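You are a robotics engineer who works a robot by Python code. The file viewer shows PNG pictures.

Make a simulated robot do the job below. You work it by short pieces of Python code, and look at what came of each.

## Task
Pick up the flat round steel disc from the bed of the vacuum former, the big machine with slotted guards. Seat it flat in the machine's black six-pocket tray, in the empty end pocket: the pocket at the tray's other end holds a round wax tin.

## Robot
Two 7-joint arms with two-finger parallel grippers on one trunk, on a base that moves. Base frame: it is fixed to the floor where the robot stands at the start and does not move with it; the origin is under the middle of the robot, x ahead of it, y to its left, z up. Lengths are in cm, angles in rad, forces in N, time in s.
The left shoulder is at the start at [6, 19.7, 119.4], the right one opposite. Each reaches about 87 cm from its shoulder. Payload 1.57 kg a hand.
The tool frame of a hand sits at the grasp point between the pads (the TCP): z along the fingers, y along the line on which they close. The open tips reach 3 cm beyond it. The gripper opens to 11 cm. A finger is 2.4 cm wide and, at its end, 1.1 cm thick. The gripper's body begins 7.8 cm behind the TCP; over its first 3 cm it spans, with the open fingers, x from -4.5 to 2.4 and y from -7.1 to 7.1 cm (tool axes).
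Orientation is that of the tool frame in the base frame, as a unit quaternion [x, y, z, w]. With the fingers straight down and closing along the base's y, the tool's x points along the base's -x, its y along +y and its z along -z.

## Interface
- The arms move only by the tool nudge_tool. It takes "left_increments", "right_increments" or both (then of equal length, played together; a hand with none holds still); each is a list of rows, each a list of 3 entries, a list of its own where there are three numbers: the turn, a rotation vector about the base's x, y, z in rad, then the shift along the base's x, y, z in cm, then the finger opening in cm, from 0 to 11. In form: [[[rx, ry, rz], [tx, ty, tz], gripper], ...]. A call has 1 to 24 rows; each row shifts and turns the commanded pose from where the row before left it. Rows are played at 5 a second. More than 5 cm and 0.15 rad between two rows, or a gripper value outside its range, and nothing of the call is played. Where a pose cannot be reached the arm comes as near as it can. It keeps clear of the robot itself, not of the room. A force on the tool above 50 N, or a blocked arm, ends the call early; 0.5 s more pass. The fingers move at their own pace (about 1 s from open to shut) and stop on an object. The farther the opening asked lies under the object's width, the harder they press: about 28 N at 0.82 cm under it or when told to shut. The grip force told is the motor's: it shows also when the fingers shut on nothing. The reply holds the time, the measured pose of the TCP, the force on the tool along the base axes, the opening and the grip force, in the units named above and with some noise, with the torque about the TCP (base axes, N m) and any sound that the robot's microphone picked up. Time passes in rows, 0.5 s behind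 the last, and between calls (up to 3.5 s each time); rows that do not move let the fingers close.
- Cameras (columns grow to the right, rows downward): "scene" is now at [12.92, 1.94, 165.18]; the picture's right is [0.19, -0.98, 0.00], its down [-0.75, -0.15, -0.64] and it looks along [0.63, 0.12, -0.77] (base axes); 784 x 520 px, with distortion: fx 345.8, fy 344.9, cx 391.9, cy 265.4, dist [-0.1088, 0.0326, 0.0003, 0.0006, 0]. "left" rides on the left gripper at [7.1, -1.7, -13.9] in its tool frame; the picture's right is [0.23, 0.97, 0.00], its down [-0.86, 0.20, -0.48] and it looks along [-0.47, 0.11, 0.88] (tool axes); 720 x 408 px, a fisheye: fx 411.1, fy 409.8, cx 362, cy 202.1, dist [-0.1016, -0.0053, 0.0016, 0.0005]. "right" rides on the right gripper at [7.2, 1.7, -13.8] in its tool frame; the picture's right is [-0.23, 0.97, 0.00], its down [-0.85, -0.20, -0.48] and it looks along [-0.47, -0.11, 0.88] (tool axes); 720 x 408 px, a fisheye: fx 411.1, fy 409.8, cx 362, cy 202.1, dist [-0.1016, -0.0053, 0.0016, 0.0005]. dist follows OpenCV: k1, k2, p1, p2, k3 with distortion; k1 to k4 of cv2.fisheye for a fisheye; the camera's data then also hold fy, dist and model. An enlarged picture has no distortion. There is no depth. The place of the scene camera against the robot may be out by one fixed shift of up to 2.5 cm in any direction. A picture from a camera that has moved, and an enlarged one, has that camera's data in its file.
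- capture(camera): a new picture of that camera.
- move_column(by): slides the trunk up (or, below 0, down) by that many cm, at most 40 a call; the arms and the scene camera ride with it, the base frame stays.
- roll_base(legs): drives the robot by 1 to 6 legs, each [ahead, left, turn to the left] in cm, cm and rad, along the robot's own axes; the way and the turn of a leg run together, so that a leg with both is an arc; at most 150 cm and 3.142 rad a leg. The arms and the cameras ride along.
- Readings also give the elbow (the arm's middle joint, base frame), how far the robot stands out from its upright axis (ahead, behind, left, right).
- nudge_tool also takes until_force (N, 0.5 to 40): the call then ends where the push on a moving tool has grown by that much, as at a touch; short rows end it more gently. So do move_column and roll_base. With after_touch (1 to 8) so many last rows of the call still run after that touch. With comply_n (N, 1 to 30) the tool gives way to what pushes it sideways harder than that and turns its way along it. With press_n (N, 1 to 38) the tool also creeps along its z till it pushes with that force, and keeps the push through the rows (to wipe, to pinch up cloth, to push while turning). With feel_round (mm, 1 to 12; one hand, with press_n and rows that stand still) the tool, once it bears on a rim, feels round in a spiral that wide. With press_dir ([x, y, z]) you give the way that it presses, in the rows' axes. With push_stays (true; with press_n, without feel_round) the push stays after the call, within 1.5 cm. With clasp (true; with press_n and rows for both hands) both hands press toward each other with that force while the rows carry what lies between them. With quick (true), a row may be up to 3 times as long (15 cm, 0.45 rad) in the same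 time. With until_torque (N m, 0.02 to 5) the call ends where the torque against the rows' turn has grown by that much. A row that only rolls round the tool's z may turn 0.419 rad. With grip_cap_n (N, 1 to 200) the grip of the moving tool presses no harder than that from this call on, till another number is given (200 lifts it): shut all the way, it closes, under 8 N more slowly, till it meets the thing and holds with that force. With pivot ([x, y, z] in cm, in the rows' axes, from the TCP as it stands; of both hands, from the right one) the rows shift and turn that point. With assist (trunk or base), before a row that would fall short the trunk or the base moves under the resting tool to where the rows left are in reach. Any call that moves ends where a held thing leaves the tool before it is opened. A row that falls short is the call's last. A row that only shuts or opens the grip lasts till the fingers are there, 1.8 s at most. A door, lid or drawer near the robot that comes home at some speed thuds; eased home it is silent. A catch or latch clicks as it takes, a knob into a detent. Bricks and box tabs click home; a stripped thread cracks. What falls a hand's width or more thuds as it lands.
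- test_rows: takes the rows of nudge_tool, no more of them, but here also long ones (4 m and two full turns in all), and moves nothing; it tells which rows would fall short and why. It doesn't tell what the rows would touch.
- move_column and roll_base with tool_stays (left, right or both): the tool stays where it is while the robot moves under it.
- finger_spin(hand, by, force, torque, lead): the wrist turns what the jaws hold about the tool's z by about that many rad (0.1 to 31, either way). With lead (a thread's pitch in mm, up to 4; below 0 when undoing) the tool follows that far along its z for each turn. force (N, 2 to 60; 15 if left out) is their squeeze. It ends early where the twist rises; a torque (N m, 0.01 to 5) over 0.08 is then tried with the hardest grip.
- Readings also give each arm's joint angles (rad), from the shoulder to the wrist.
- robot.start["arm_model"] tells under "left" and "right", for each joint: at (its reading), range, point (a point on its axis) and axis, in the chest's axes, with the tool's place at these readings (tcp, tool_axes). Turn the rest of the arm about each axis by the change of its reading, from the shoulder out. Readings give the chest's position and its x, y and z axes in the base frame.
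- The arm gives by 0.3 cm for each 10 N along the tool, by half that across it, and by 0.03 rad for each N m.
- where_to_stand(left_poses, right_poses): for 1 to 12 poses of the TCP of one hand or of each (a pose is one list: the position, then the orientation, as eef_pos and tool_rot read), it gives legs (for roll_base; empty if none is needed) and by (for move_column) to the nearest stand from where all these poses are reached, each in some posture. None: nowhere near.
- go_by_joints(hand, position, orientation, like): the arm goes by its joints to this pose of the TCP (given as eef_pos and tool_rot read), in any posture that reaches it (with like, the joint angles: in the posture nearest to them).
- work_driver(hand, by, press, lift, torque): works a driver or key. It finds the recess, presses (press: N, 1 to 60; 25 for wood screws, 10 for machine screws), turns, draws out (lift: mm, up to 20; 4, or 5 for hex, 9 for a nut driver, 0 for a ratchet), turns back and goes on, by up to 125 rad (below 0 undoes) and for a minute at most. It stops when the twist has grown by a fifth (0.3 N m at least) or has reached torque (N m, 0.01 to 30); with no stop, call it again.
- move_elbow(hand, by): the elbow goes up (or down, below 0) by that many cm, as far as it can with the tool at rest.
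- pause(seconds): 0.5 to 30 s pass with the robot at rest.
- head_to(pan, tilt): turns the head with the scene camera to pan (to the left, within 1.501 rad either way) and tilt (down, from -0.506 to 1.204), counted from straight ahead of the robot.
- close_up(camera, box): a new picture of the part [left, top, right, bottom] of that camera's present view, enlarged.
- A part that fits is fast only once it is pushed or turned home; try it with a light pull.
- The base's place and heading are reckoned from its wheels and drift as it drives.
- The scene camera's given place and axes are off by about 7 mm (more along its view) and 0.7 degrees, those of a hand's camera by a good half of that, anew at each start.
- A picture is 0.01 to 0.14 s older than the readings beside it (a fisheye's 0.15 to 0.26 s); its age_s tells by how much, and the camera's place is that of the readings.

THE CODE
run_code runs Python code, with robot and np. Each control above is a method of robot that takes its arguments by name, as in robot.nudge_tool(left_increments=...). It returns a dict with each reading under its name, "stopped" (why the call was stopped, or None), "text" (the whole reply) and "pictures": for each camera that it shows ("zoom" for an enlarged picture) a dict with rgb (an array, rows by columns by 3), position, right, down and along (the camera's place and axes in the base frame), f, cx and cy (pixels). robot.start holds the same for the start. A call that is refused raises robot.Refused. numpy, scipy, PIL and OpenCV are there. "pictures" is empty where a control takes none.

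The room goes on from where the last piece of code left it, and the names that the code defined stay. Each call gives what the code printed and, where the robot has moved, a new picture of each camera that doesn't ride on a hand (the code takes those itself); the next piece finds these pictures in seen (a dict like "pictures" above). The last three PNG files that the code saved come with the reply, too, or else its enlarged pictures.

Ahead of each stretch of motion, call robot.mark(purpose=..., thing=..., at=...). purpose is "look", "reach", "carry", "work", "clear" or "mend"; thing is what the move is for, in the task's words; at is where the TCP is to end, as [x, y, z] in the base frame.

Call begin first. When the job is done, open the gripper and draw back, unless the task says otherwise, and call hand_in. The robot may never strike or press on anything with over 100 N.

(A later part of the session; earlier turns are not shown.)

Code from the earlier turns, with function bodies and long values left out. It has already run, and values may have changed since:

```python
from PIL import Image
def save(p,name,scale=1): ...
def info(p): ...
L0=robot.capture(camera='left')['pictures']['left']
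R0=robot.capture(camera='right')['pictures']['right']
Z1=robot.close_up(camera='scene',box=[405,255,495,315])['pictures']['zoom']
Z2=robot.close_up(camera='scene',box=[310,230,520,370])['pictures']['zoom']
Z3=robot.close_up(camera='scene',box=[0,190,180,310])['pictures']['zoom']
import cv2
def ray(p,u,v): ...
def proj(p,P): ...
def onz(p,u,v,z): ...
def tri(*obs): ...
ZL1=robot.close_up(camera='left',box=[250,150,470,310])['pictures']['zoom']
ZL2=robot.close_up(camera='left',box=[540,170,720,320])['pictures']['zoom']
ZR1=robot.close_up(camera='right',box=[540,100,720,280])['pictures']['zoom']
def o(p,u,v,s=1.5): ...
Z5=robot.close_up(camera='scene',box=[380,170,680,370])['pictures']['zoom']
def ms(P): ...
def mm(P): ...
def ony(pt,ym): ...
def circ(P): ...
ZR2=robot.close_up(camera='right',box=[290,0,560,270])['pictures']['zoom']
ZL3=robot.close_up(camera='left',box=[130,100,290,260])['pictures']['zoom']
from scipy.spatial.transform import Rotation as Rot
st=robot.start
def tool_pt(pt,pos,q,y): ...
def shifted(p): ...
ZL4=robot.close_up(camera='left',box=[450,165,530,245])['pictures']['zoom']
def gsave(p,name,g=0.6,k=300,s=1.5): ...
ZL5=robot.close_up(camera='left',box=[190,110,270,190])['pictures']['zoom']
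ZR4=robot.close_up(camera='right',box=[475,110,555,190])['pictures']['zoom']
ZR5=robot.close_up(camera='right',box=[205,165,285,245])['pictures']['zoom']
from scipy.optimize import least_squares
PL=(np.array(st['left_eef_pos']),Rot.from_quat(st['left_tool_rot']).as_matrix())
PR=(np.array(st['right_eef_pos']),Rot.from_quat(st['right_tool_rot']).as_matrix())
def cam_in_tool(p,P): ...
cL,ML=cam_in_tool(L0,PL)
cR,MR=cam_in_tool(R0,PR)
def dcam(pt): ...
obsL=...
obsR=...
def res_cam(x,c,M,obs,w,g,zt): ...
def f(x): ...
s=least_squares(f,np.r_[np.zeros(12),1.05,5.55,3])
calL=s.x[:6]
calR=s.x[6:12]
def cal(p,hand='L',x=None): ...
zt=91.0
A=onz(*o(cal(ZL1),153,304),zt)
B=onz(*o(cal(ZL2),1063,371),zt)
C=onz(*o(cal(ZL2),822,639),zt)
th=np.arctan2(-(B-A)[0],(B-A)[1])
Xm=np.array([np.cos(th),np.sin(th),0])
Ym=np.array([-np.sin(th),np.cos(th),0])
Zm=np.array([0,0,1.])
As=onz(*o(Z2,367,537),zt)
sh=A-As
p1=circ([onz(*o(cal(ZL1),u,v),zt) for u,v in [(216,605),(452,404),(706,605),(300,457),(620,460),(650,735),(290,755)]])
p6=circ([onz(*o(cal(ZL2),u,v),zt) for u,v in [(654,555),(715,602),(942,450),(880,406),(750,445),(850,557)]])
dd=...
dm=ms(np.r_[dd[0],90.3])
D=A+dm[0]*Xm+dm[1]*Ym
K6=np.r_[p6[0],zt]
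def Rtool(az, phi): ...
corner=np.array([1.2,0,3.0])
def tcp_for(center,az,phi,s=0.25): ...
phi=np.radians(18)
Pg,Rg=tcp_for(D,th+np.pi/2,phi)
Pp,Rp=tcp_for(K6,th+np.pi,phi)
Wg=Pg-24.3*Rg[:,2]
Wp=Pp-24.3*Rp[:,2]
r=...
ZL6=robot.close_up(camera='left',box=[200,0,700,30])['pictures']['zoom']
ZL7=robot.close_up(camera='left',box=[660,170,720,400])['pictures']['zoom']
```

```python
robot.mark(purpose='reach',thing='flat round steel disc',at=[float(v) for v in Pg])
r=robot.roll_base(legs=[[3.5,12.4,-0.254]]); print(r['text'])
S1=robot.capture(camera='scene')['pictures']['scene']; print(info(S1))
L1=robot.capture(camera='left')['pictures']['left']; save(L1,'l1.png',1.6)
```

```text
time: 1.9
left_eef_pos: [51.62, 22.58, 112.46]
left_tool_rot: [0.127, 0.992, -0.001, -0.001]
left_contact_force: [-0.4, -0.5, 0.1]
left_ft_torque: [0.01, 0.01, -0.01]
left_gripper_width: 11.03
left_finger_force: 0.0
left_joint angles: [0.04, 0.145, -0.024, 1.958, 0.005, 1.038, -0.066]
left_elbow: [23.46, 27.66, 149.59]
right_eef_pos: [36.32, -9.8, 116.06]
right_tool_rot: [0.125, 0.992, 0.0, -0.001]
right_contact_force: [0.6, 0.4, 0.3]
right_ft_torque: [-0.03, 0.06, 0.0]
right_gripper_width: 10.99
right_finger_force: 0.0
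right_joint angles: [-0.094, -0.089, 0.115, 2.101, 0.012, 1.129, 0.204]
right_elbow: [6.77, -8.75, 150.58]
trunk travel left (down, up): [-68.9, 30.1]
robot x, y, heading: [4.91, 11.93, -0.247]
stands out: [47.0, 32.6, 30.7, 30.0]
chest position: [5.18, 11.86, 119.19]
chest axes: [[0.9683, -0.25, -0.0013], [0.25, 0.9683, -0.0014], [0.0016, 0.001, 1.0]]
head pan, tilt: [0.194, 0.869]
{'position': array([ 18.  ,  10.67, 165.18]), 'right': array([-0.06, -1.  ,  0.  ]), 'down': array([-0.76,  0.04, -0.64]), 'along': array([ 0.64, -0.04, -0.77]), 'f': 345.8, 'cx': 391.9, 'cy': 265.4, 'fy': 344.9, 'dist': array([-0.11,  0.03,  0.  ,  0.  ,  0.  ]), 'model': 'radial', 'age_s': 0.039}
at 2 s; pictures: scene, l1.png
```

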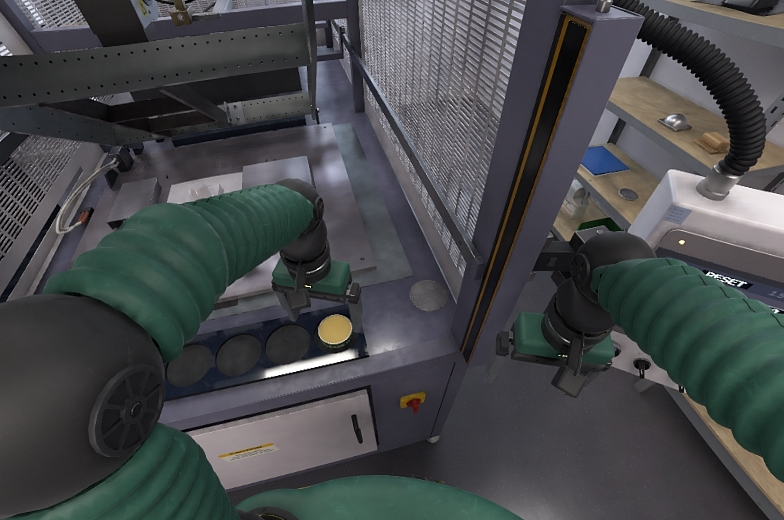

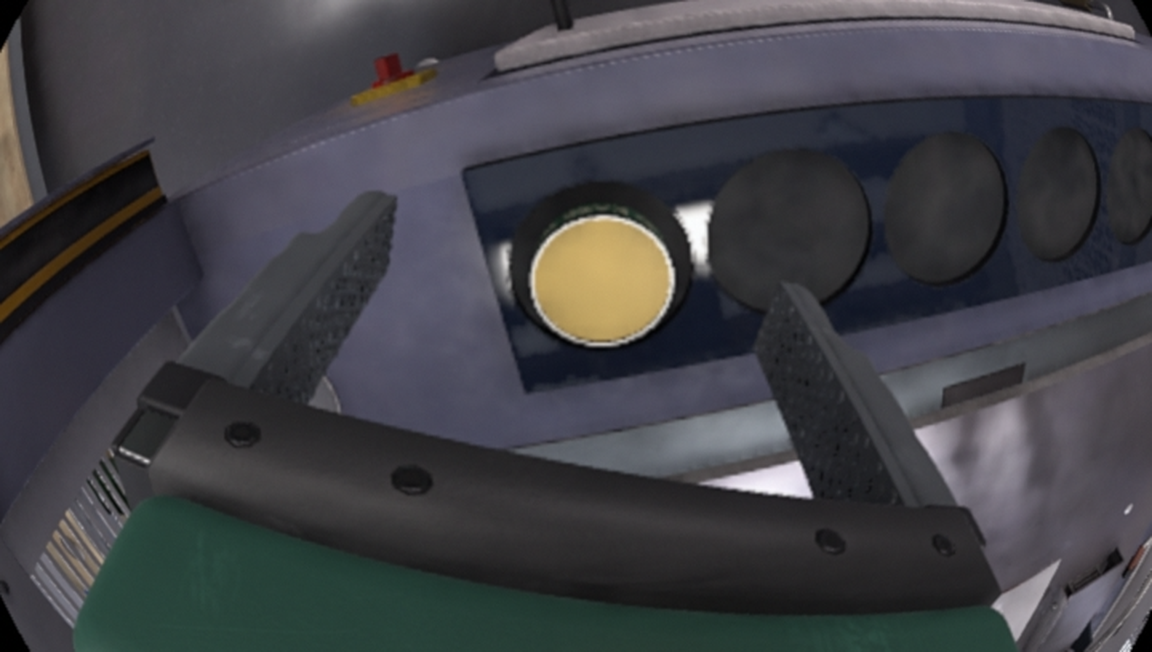

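```python
cur=r
Z9=robot.close_up(camera='scene',box=[340,235,520,365])['pictures']['zoom']; gsave(Z9,'z1.png')
ZL8=robot.close_up(camera='left',box=[0,150,60,400])['pictures']['zoom']; gsave(ZL8,'z2.png'); print(info(ZL8))
ZL9=robot.close_up(camera='left',box=[270,80,460,270])['pictures']['zoom']; gsave(ZL9,'z3.png'); print(info(ZL9))
```

```text
{'position': array([ 44.48,  22.86, 126.47]), 'right': array([ 0.02,  1.  , -0.  ]), 'down': array([ 0.88, -0.02,  0.48]), 'along': array([ 0.48, -0.01, -0.88]), 'f': 304.7, 'cx': 653.3, 'cy': 66.5, 'age_s': 0.19}
{'position': array([ 44.48,  22.86, 126.47]), 'right': array([ 0.02,  1.  , -0.  ]), 'down': array([ 0.88, -0.02,  0.48]), 'along': array([ 0.48, -0.01, -0.88]), 'f': 1458.4, 'cx': 347.8, 'cy': 466.8, 'age_s': 0.19}
at 2 s; pictures: z1.png, z2.png, z3.png
```

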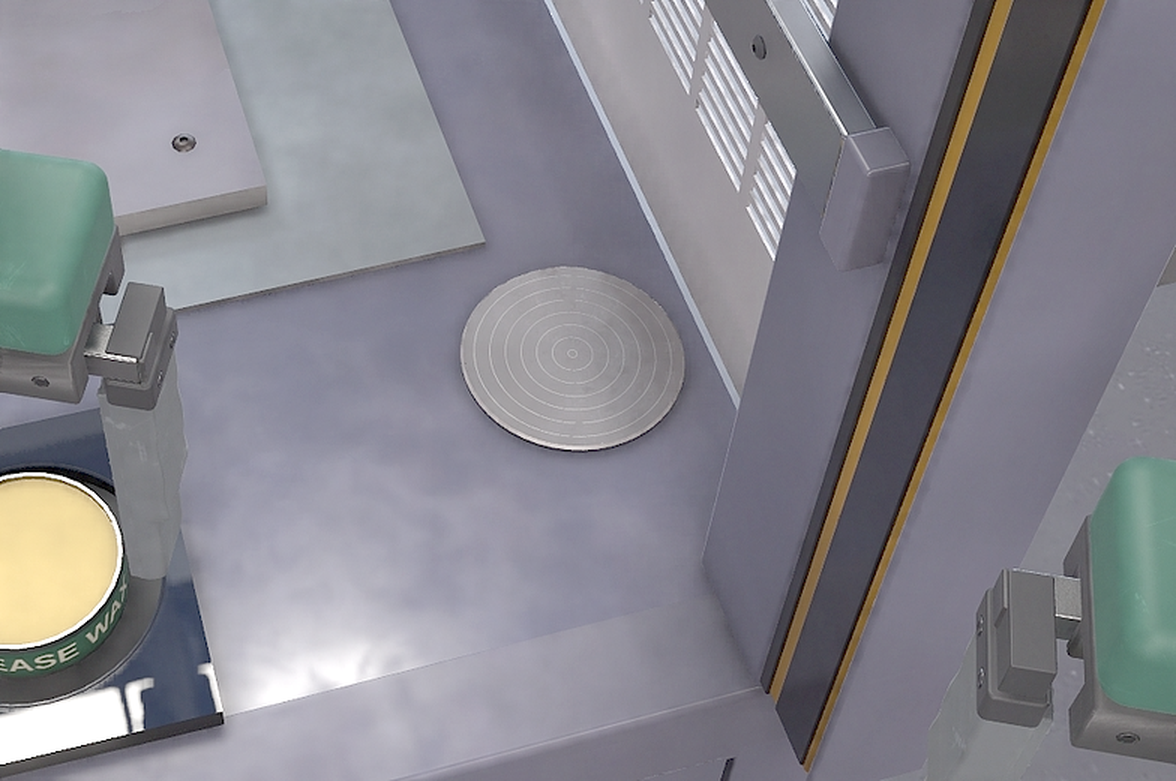

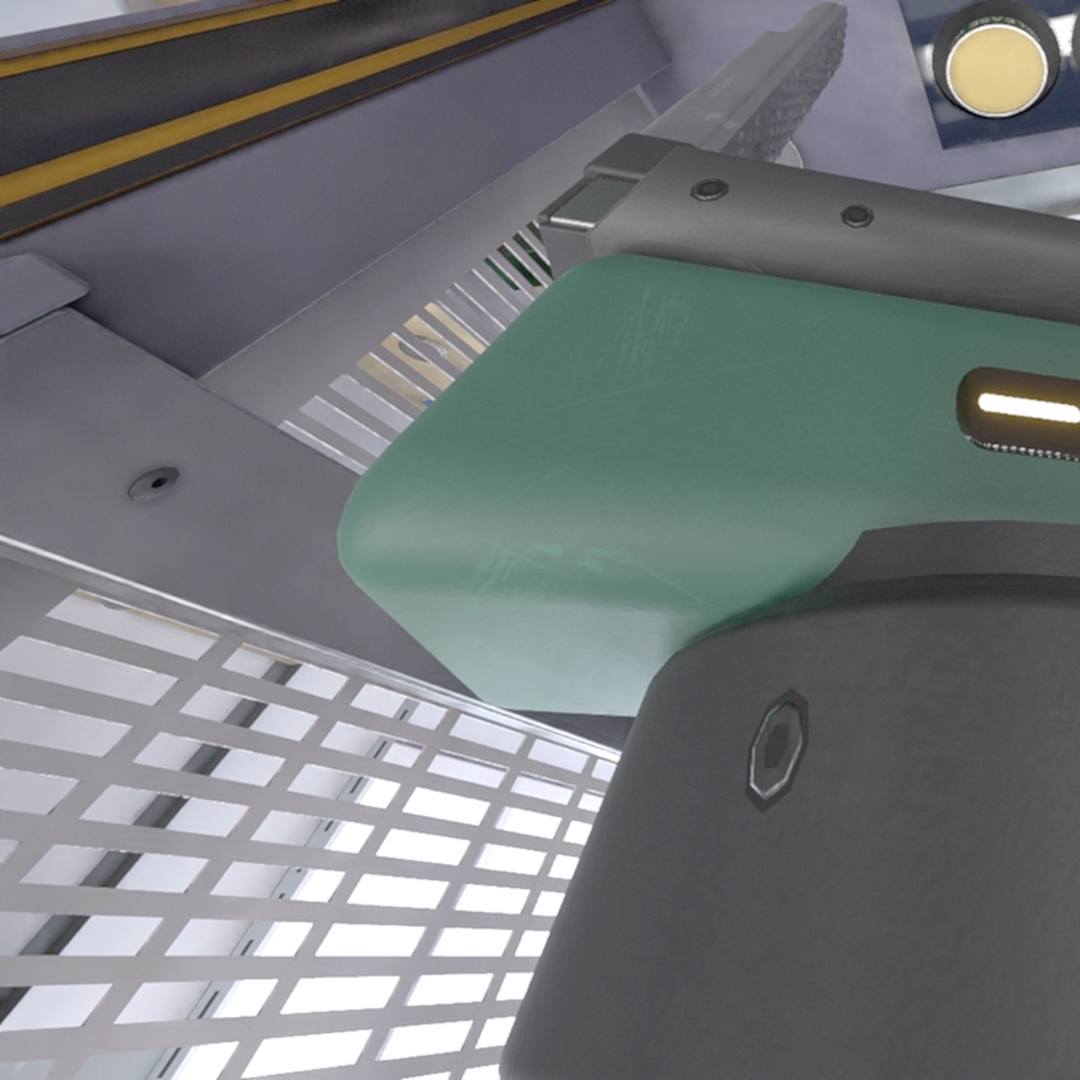

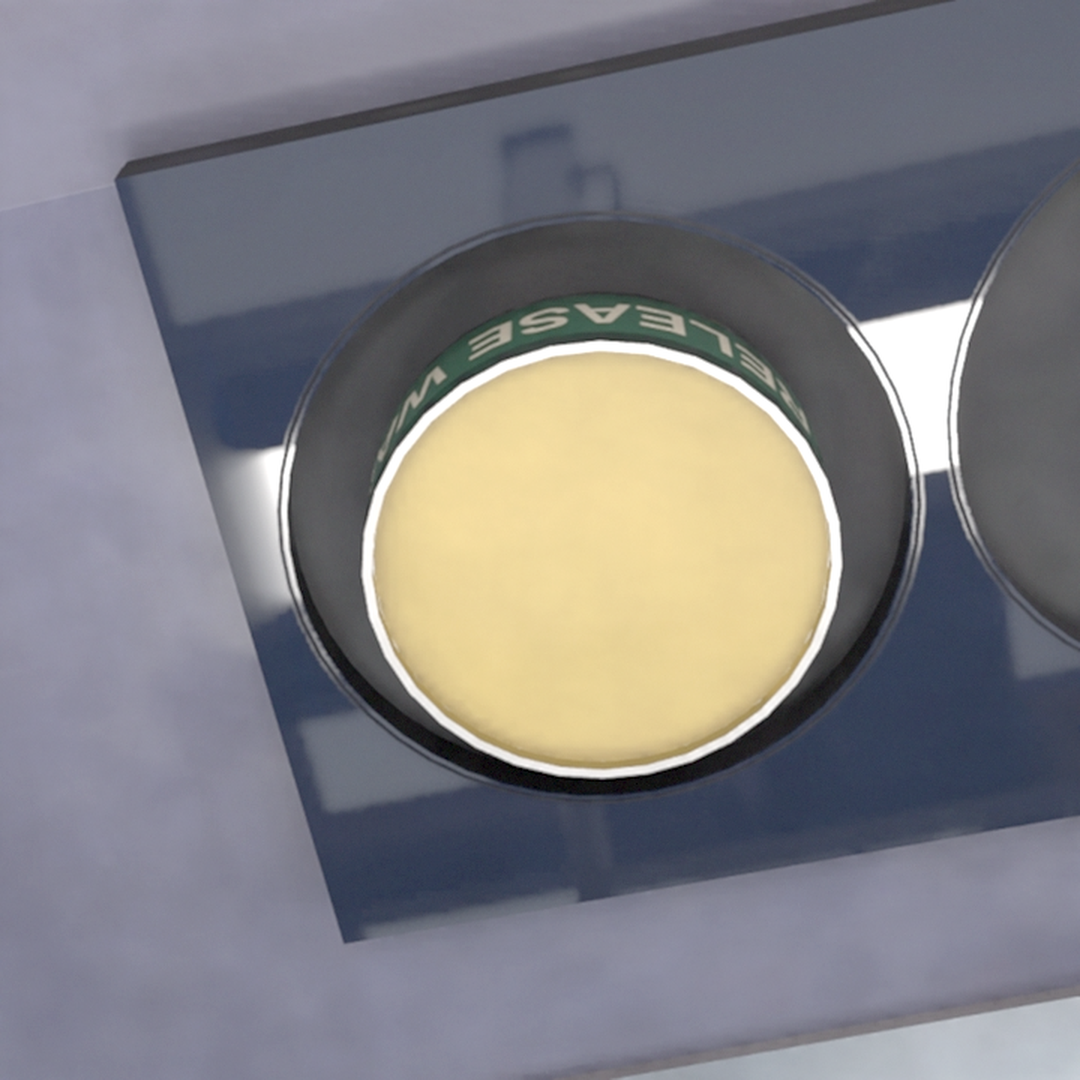

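```python
A1=onz(*o(cal(ZL9),115,179),zt); A2=onz(*o(cal(ZL9),343,943),zt); A3=onz(*o(cal(ZL9),957,0),zt)
print(A,A1,A2,np.linalg.norm(A2-A1),np.arctan2((A2-A1)[1],(A2-A1)[0]),np.arctan2(-(A3-A1)[0],(A3-A1)[1]))
print('p1 inner',circ([onz(*o(cal(ZL9),u,v),zt) for u,v in [(289,510),(600,221),(914,510),(600,794),(385,305),(820,305),(365,700),(835,700)]]))
sh=A1-onz(*o(Z9,222,712),zt); print('sh',sh)
off=A1-A; A=A1; K6=K6+off
X,e=tri(o(cal(ZL8),157,483),o(shifted(Z9),757,46)); print('rail screw',mm(X),e)
X,e=tri(o(cal(ZL8),670,64),o(shifted(Z9),702,560)); print('post foot rear',mm(X),e)
dd=circ([onz(*o(shifted(Z9),u,v),90.3) for u,v in [(460,353),(685,362),(570,266),(578,450),(495,290),(650,292),(655,423),(495,421)]]);print(dd, mm(np.r_[dd[0],90]), D+off)
ymr=mm(tri(o(cal(ZL8),157,483),o(shifted(Z9),757,46))[0])[1]
for uv in [(200,380),(360,472),(0,537),(450,695)]:
    oo,d=ray(*o(cal(ZL8),*uv)); t=(ymr-(oo-A)@Ym)/(d@Ym); print(mm(oo+t*d))
```

```text
[53.41 15.93 91.  ] [53.38 15.87 91.  ] [68.33 18.72 91.  ] 15.222977394296475 0.18814844570064643 0.1893139971182685
p1 inner (array([59.67, 23.73]), np.float64(5.446328718845962), array([ 0.01,  0.02,  0.01, -0.05,  0.01, -0.05,  0.  ,  0.05]))
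sh [-0.11  2.06  0.  ]
rail screw [  3.67 -19.24 119.66] [0.2156162701104587, 0.21561627011047385]
post foot rear [  2.2  -20.9   90.18] [0.06330652747881511, 0.06330652747882445]
(array([70.05, -0.16]), np.float64(5.050139578444212), array([ 0.04, -0.03, -0.02,  0.01, -0.11,  0.13, -0.09,  0.06])) [ 13.35 -18.88  90.  ] [69.61 -0.39 90.  ]
[  1.7  -19.24 117.51]
[  7.85 -19.24 117.48]
[  2.17 -19.24 121.2 ]
[ 17.64 -19.24 121.18]
at 2 s; pictures: none, as the robot has not moved
```

```python
def pose(r): return np.array(r['left_eef_pos']),Rot.from_quat(r['left_tool_rot']).as_matrix()
P,R=pose(cur)
Z10=robot.close_up(camera='scene',box=[215,170,395,290])['pictures']['zoom']
im=np.ascontiguousarray(np.clip((Z10['rgb']/255.)**0.6*300,0,255).astype(np.uint8))
for zz,rad in [(-24.3,4.5),(-17.3,4.5)]:
    pts=[P+R@np.array([rad*np.cos(a),rad*np.sin(a),zz]) for a in np.linspace(0,2*np.pi,60)]
    cv2.polylines(im,[proj(shifted(Z10),pts).astype(np.int32)],True,(255,0,0),1)
Image.fromarray(im).resize((1176,781)).save('z1.png')
from scipy.spatial.transform import Slerp
def rows_from(poses,P0,R0,grip):
    rows=[]
    for i,(P,R) in enumerate(poses):
        rv=Rot.from_matrix(R@R0.T).as_rotvec(); g=grip[i] if hasattr(grip,'__len__') else grip
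        rows.append([[float(v) for v in rv],[float(v) for v in P-P0],float(g)]); P0,R0=P,R
    return rows
def ease(n,a=0.3):
    t=(np.arange(n)+.5)/n; v=np.minimum(1,np.minimum(t,1-t)/a); v=np.sin(v*np.pi/2); return np.cumsum(v)/v.sum()
def bez(pts,t):
    pts=[np.array(p,float) for p in pts]
    while len(pts)>1: pts=[(1-t)*a+t*b for a,b in zip(pts,pts[1:])]
    return pts[0]
D=np.array([69.85,-0.25,90.0]); phi=np.radians(16)
Pg,Rg=tcp_for(D,th+np.pi/2,phi)
Ppre=Pg-4.5*Rg[:,2]
sl=Slerp([0,1],Rot.from_matrix([R,Rg]))
poses=[(bez([P,Ppre-9*Rg[:,2]+4*Ym,Ppre],t),sl(t).as_matrix()) for t in ease(15)]
rows=rows_from(poses,P,R,11)
for (p,Rr),rw in zip(poses,rows): print(mm(p),'wrist',mm(p-24.3*Rr[:,2]),round(np.linalg.norm(rw[0]),3),round(np.linalg.norm(rw[1]),2))
print(robot.test_rows(left_increments=rows+[[[0,0,0],list(map(float,Pg-Ppre)),11]])['text'])
```

```text
[ -0.06   6.39 112.27] wrist [ -0.06   6.51 136.57] 0.017 0.69
[  1.05   4.88 111.73] wrist [  0.9    5.26 136.03] 0.049 1.96
[  2.66   2.64 110.89] wrist [  2.3    3.43 135.17] 0.075 2.88
[  4.48   0.03 109.83] wrist [  3.91   1.35 134.08] 0.092 3.35
[  6.23  -2.57 108.66] wrist [  5.48  -0.68 132.87] 0.098 3.35
[  7.78  -5.01 107.46] wrist [  6.91  -2.53 131.62] 0.098 3.13
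[  9.14  -7.28 106.23] wrist [  8.2   -4.2  130.31] 0.098 2.92
[ 10.29  -9.38 104.96] wrist [  9.35  -5.7  128.96] 0.098 2.71
[ 11.25 -11.31 103.65] wrist [ 10.36  -7.03 127.56] 0.098 2.52
[ 12.02 -13.07 102.32] wrist [ 11.24  -8.21 126.11] 0.098 2.34
[ 12.58 -14.66 100.94] wrist [ 11.97  -9.23 124.62] 0.098 2.18
[ 12.94 -16.    99.62] wrist [ 12.53 -10.05 123.18] 0.092 1.91
[ 13.1  -16.99  98.52] wrist [ 12.89 -10.63 121.98] 0.075 1.48
[ 13.14 -17.57  97.8 ] wrist [ 13.08 -10.96 121.18] 0.049 0.94
[ 13.14 -17.77  97.54] wrist [ 13.14 -11.07 120.9 ] 0.017 0.32
every row is in reach
at 2 s; pictures: scene, z1.png
```

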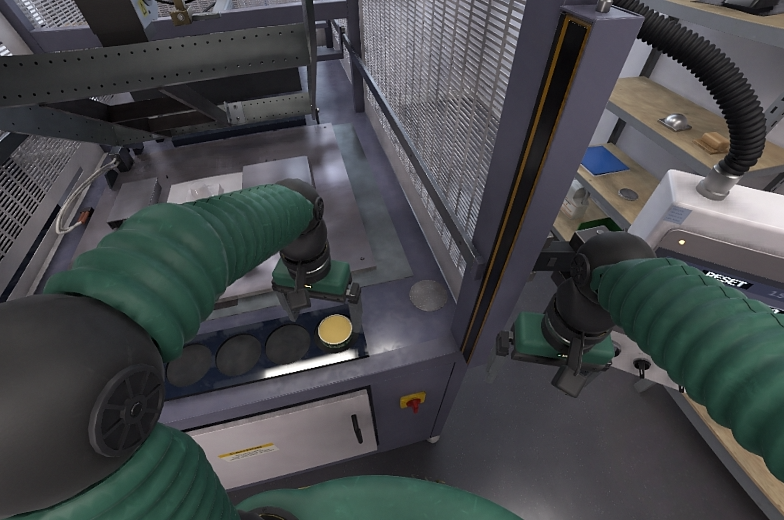

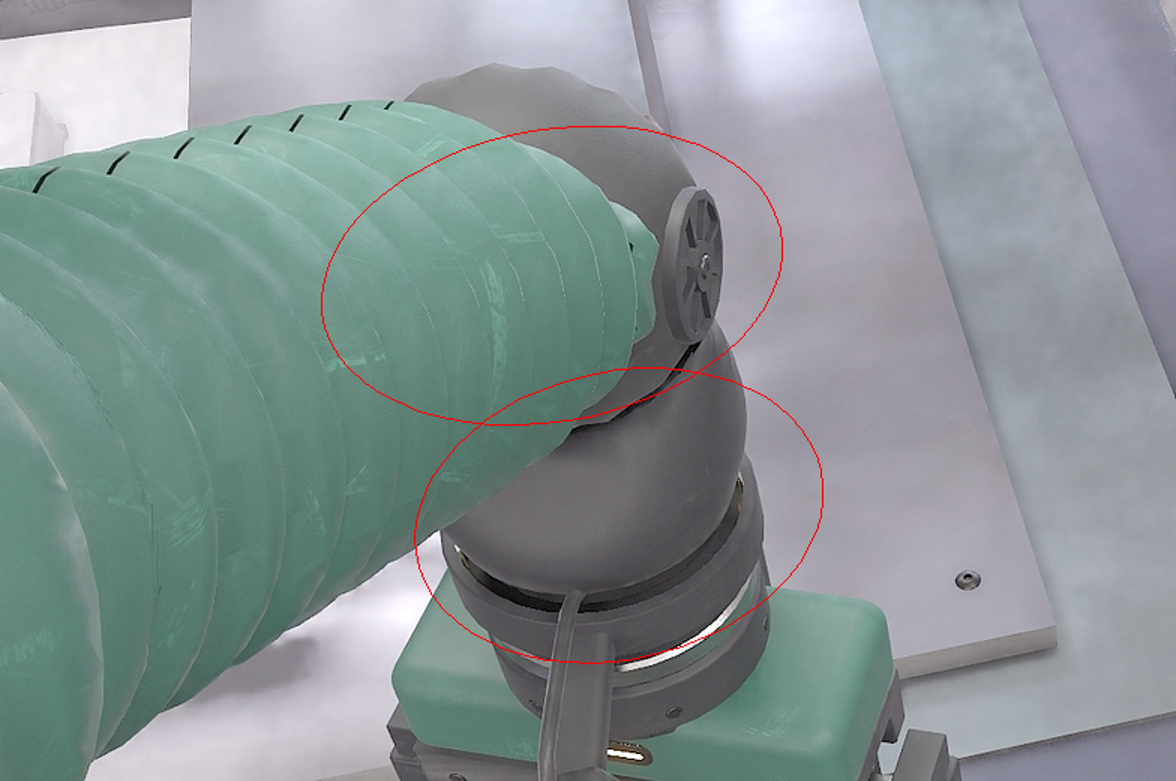

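```python
phi=np.radians(14)
Pg,Rg=tcp_for(D,th+np.pi/2,phi)
Ppre=Pg-3.5*Rg[:,2]
sl=Slerp([0,1],Rot.from_matrix([R,Rg]))
poses=[(bez([P,Ppre-9*Rg[:,2]+5*Ym,Ppre],t),sl(t).as_matrix()) for t in ease(15)]
robot.mark(purpose='reach',thing='flat round steel disc',at=[float(v) for v in Pg])
cur=robot.nudge_tool(left_increments=rows_from(poses,P,R,11)); print(cur['text'])
cmd=poses[-1]; print(cmd[0],Rot.from_matrix(cmd[1]).as_quat())
L2=robot.capture(camera='left')['pictures']['left']; save(L2,'l1.png',1.6)
ZA=robot.close_up(camera='left',box=[190,30,550,390])['pictures']['zoom']; gsave(ZA,'z1.png'); print(info(ZA))
ZB=robot.close_up(camera='scene',box=[340,170,550,350])['pictures']['zoom']; gsave(ZB,'z2.png')
```

```text
time: 6.1
left_eef_pos: [69.76, 0.17, 96.8]
left_tool_rot: [0.632, 0.766, -0.076, 0.095]
left_contact_force: [-0.9, 0.8, 0.1]
left_ft_torque: [0.0, 0.01, 0.0]
left_gripper_width: 11.03
left_finger_force: 0.1
left_joint angles: [-0.021, 1.058, 0.3, 1.025, -0.079, 0.935, -0.93]
left_elbow: [43.19, 20.65, 131.73]
right_eef_pos: [36.35, -9.93, 116.04]
right_tool_rot: [0.126, 0.992, 0.001, -0.001]
right_contact_force: [0.9, -0.4, 0.0]
right_ft_torque: [0.0, -0.01, -0.01]
right_gripper_width: 10.99
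right_finger_force: 0.1
right_joint angles: [-0.094, -0.093, 0.115, 2.105, 0.014, 1.127, 0.202]
right_elbow: [6.73, -8.6, 150.68]
left joints allow a turn about the tool's z of: [2.443, -4.363]
trunk travel left (down, up): [-68.9, 30.1]
robot x, y, heading: [4.89, 11.88, -0.247]
stands out: [72.4, 32.6, 30.7, 30.0]
chest position: [5.25, 11.74, 119.35]
chest axes: [[0.9682, -0.25, -0.0022], [0.25, 0.9682, 0.0001], [0.0021, -0.0007, 1.0]]
head pan, tilt: [0.194, 0.869]
[69.73  0.4  96.6 ] [ 0.63  0.77 -0.08  0.09]
{'position': array([ 66.17,   9.89, 108.52]), 'right': array([ 0.91,  0.4 , -0.05]), 'down': array([ 0.33, -0.66,  0.67]), 'along': array([ 0.24, -0.63, -0.74]), 'f': 662.9, 'cx': 339.9, 'cy': 340.1, 'age_s': 0.178}
at 6 s; pictures: scene, l1.png, z1.png, z2.png
```

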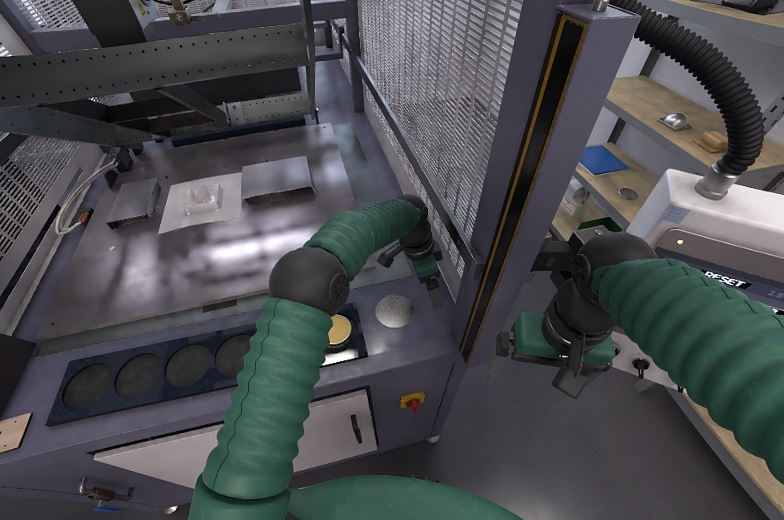

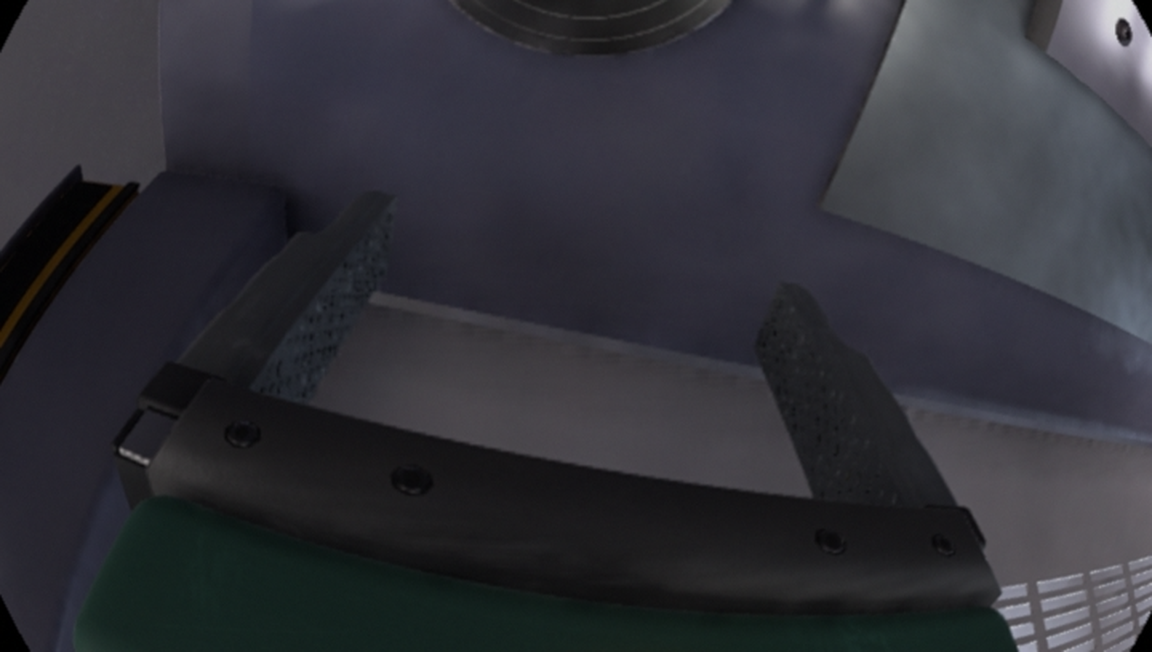

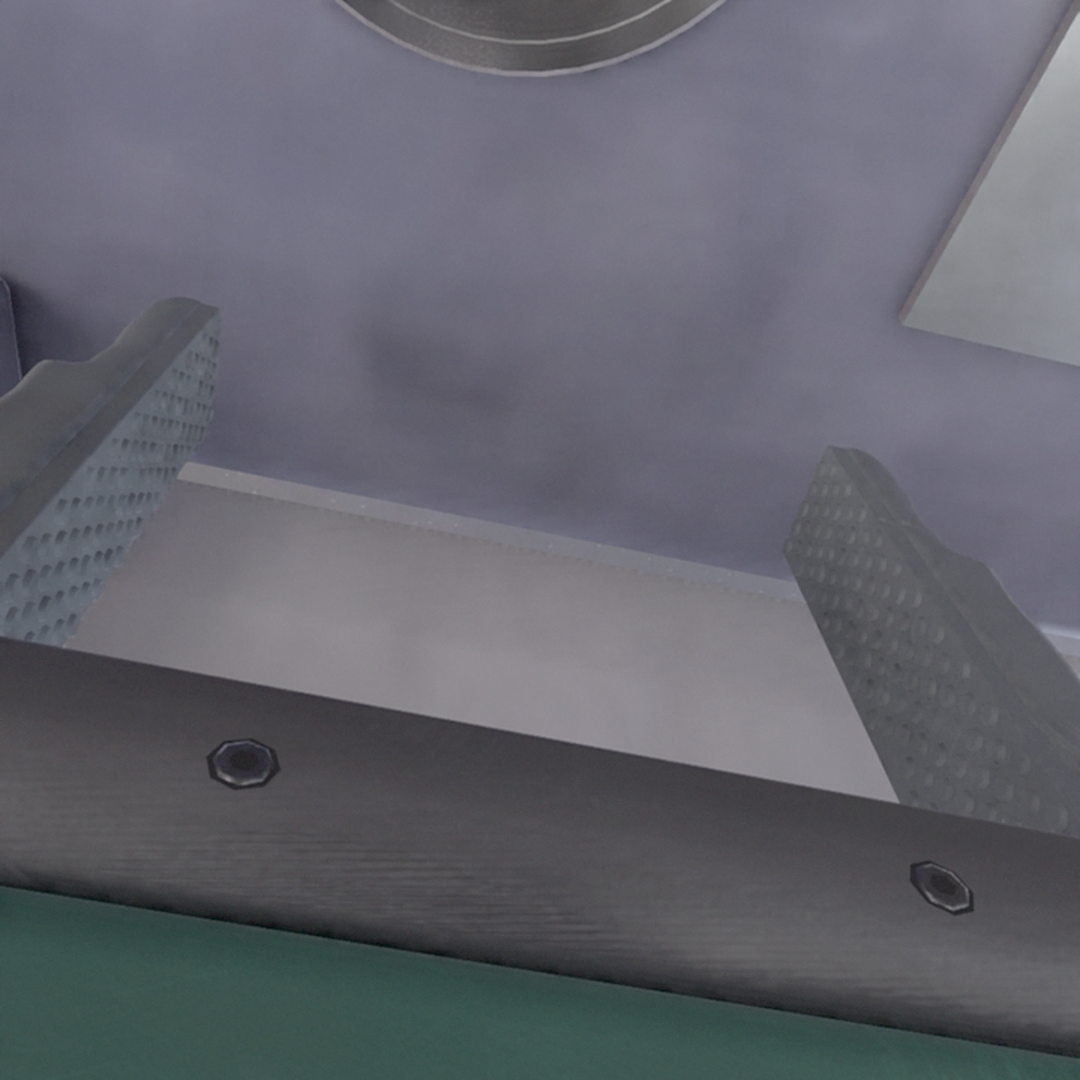

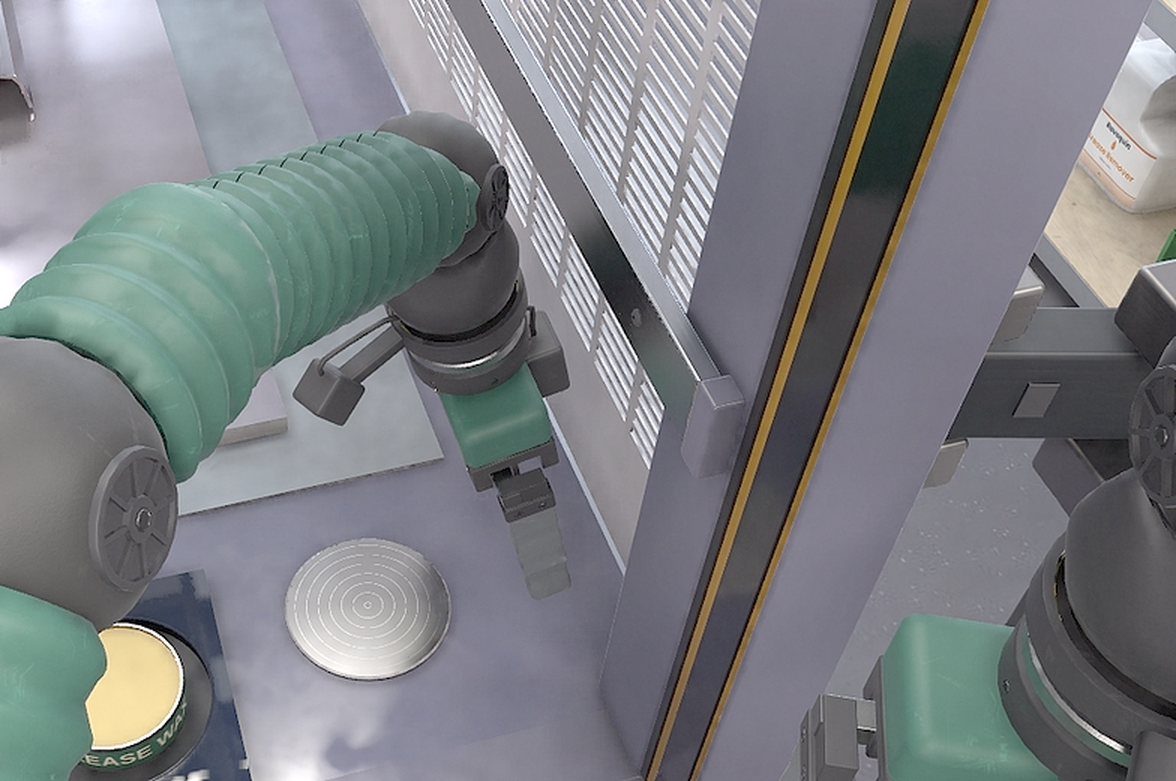

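```python
ZC=robot.close_up(camera='left',box=[230,0,510,12])['pictures']['zoom']; gsave(ZC,'z1.png'); print(info(ZC))
ZD=robot.close_up(camera='scene',box=[345,270,465,365])['pictures']['zoom']; gsave(ZD,'z2.png')
ZE=robot.close_up(camera='scene',box=[0,330,180,450])['pictures']['zoom']; gsave(ZE,'z3.png')
c0=onz(*o(shifted(ZB),367,604),90.4); print(c0,mm(c0), proj(shifted(ZD),c0)*1.5, proj(cal(ZC),c0)*1.5)
```

```text
{'position': array([ 66.17,   9.89, 108.52]), 'right': array([ 0.91,  0.4 , -0.05]), 'down': array([ 0.33, -0.66,  0.67]), 'along': array([ 0.24, -0.63, -0.74]), 'f': 878.7, 'cx': 336.3, 'cy': 848.4, 'age_s': 0.178}
[65.64  8.95 90.4 ] [10.74 -9.11 90.4 ] [[500.87 327.46]] [[532.9  198.24]]
at 6 s; pictures: z1.png, z2.png, z3.png
```

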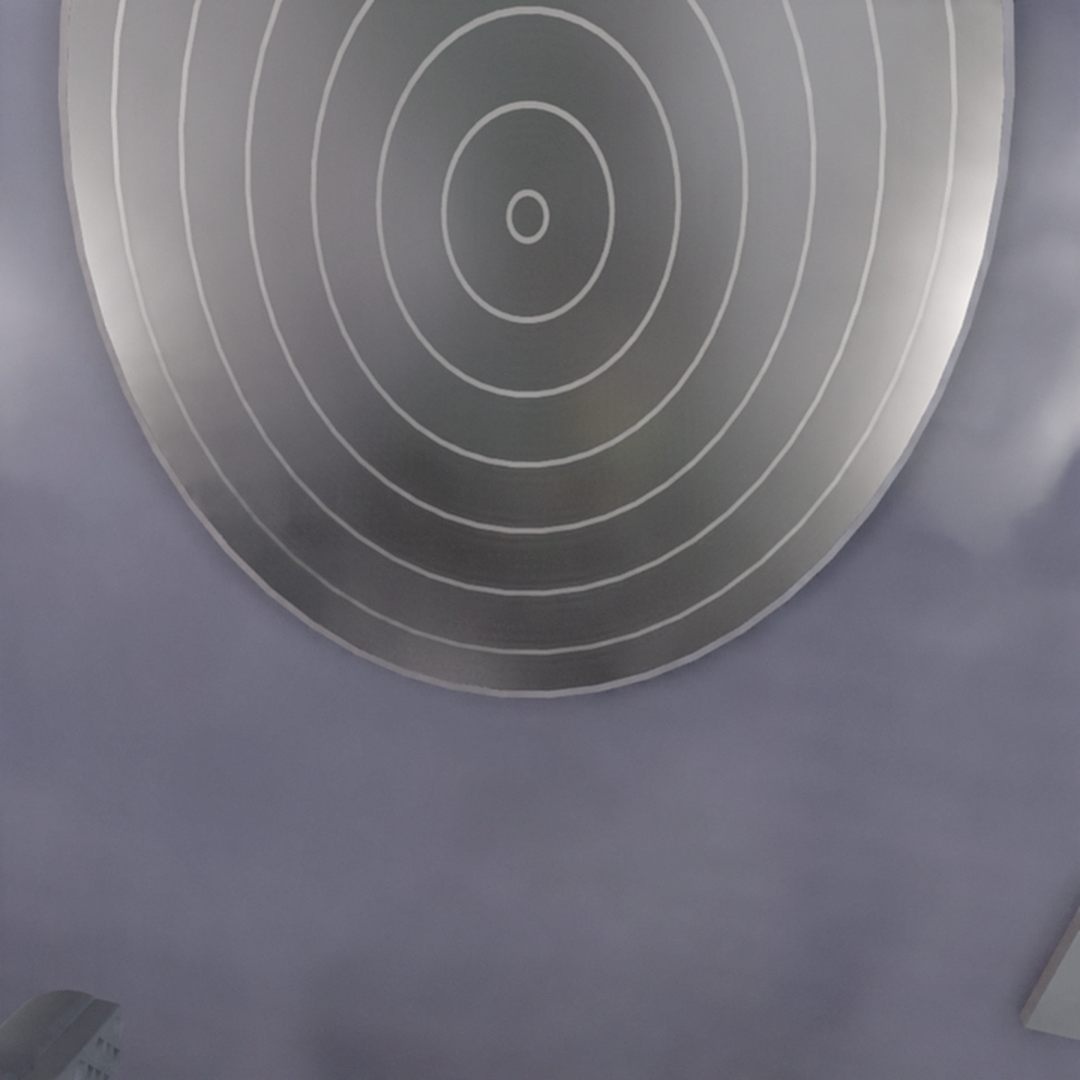

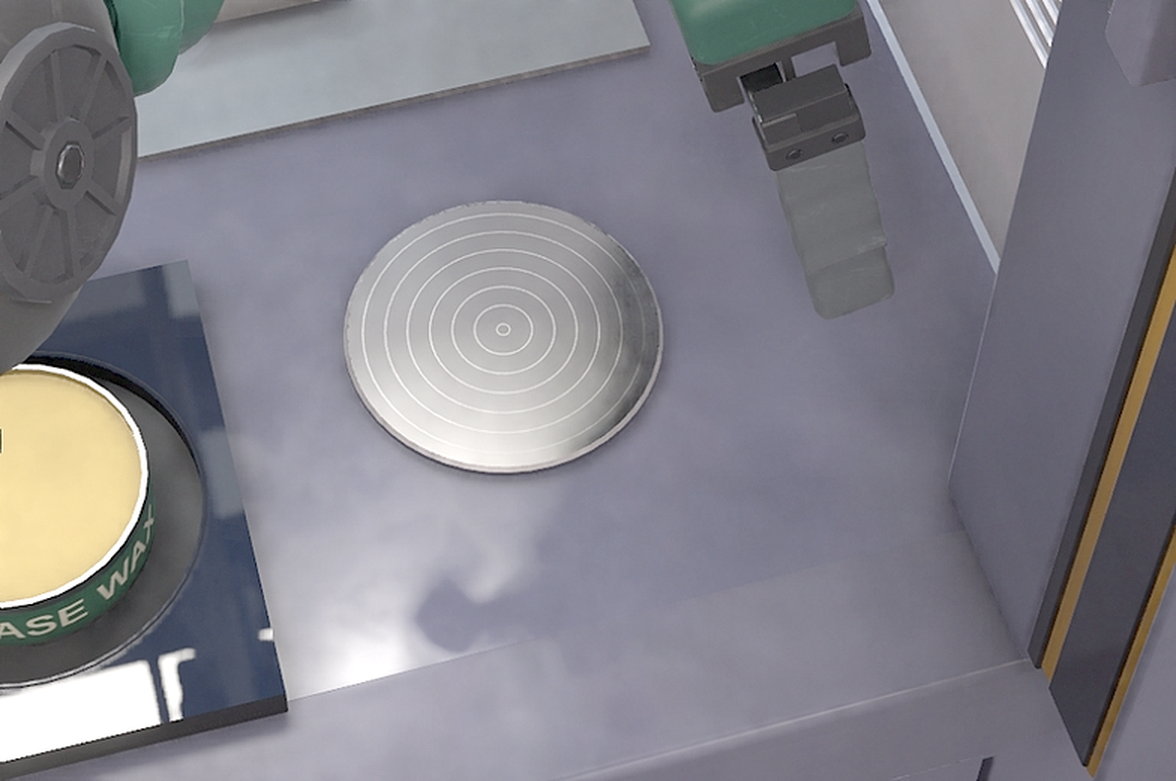

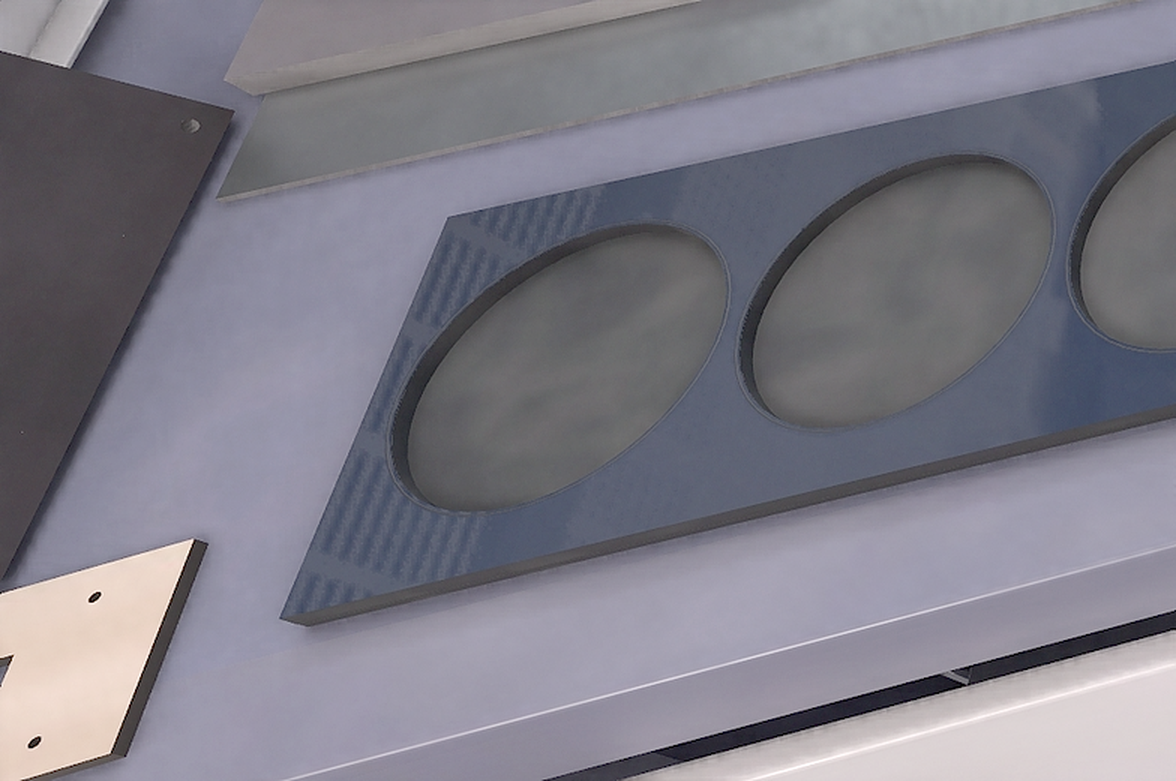

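```python
print(tri(o(cal(ZC),528,216),o(shifted(ZD),503,329)))
print('sheet corner',tri(o(cal(ZC),1028,1029),o(shifted(ZD),650,44)))
for z in (90.2,90.4,90.6):
    print(onz(*o(cal(ZC),528,216),z),circ([onz(*o(cal(ZC),u,v),z-0.1) for u,v in [(59,60),(1013,60),(530,698),(200,531),(860,540),(99,345),(968,345)]]))
D=onz(*o(cal(ZC),528,216),90.4); D[2]=90
print('p6 scene',circ([onz(*o(shifted(ZE),u,v),zt) for u,v in [(389,440),(460,513),(728,285),(655,224),(500,280),(620,447)]]),K6)
P,R=pose(cur)
for deg in (0,3,5):
    phi=np.radians(deg)
    Pg,Rg=tcp_for(D,th+np.pi/2,phi,s=0.9)
    for az in (np.radians(225),):
        Pp,Rp=tcp_for(K6,az,phi,s=0.9)
        Rmid=Rtool((az+th+np.pi/2)/2,phi)
        ps=[(Pg+Zm,Rg),(Pg,Rg),(Pg+9*Zm,Rg),((Pg+Pp)/2+9*Zm,Rmid),(Pp+5*Zm,Rp),(Pp,Rp)]
        print(deg,robot.test_rows(left_increments=rows_from(ps,P,R,11))['text'])
```

```text
(array([65.65,  8.84, 90.31]), [0.04942463836347261, 0.049424638363469525])
sheet corner (array([76.57,  3.18, 90.52]), [0.02611901475076734, 0.026119014750738797])
[65.65  8.78 90.2 ] (array([65.67,  8.74]), np.float64(5.0176635023647345), array([-0.02, -0.03, -0.07,  0.03,  0.05,  0.03,  0.01]))
[65.65  8.8  90.4 ] (array([65.67,  8.75]), np.float64(4.962218838123406), array([-0.02, -0.03, -0.07,  0.03,  0.05,  0.03,  0.01]))
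[65.66  8.81 90.6 ] (array([65.68,  8.76]), np.float64(4.906774173880742), array([-0.02, -0.03, -0.07,  0.02,  0.05,  0.03,  0.01]))
p6 scene (array([48.28, 81.38]), np.float64(5.41557536902693), array([ 0.04,  0.1 ,  0.13, -0.01, -0.08, -0.18])) [48.44 81.3  91.  ]
0 every row is in reach
3 every row is in reach
5 every row is in reach
at 6 s; pictures: scene
```

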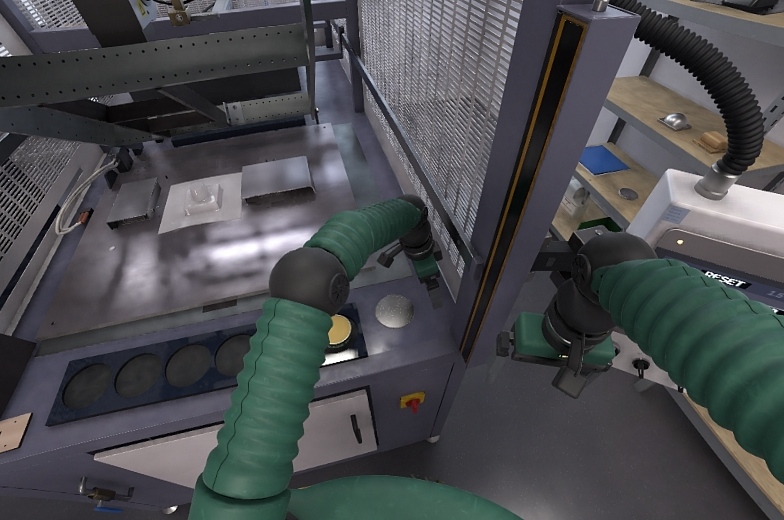

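```python
phi=np.radians(3); az0=th+np.pi/2
Pg,Rg=tcp_for(D,az0,phi,s=1.0)
Ppre=Pg+1.1*Zm
sl=Slerp([0,1],Rot.from_matrix([R,Rg]))
poses=[(bez([P,Ppre+2.2*Zm,Ppre],t),sl(t).as_matrix()) for t in ease(7)]
robot.mark(purpose='reach',thing='flat round steel disc',at=[float(v) for v in Pg])
cur=robot.nudge_tool(left_increments=rows_from(poses,P,R,11)); print(cur['text'])
print(Ppre,np.round(Rot.from_matrix(Rg).as_quat(),3).tolist())
ZA=robot.close_up(camera='left',box=[200,20,530,350])['pictures']['zoom']; gsave(ZA,'z1.png'); print(info(ZA))
print(proj(cal(ZA),D+0.35*Zm)*1.5)
```

```text
time: 7.9
left_eef_pos: [65.6, 8.92, 94.04]
left_tool_rot: [0.634, 0.773, -0.018, 0.018]
left_contact_force: [-0.4, -0.3, 0.7]
left_ft_torque: [0.01, 0.01, -0.01]
left_gripper_width: 11.03
left_finger_force: 0.1
left_joint angles: [0.012, 0.93, 0.208, 1.339, -0.159, 0.864, -0.911]
left_elbow: [41.81, 22.11, 135.23]
right_eef_pos: [36.37, -9.93, 116.03]
right_tool_rot: [0.126, 0.992, 0.001, -0.001]
right_contact_force: [-0.3, -0.4, 0.8]
right_ft_torque: [-0.03, 0.0, -0.03]
right_gripper_width: 10.99
right_finger_force: 0.0
right_joint angles: [-0.094, -0.093, 0.115, 2.105, 0.012, 1.127, 0.202]
right_elbow: [6.73, -8.6, 150.68]
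left joints allow a turn about the tool's z of: [2.443, -4.014]
trunk travel left (down, up): [-68.9, 30.1]
robot x, y, heading: [4.89, 11.88, -0.247]
stands out: [66.3, 32.6, 30.7, 30.0]
chest position: [5.26, 11.74, 119.35]
chest axes: [[0.9683, -0.2499, -0.0023], [0.2499, 0.9683, 0.0001], [0.0022, -0.0007, 1.0]]
head pan, tilt: [0.194, 0.869]
[65.66  8.76 94.16] [0.637, 0.771, -0.017, 0.02]
{'position': array([ 62.61,  16.47, 107.72]), 'right': array([ 0.91,  0.41, -0.01]), 'down': array([ 0.36, -0.78,  0.52]), 'along': array([ 0.2 , -0.48, -0.85]), 'f': 746.5, 'cx': 352.1, 'cy': 403.9, 'age_s': 0.201}
[[531.04 514.66]]
at 8 s; pictures: scene, z1.png
```

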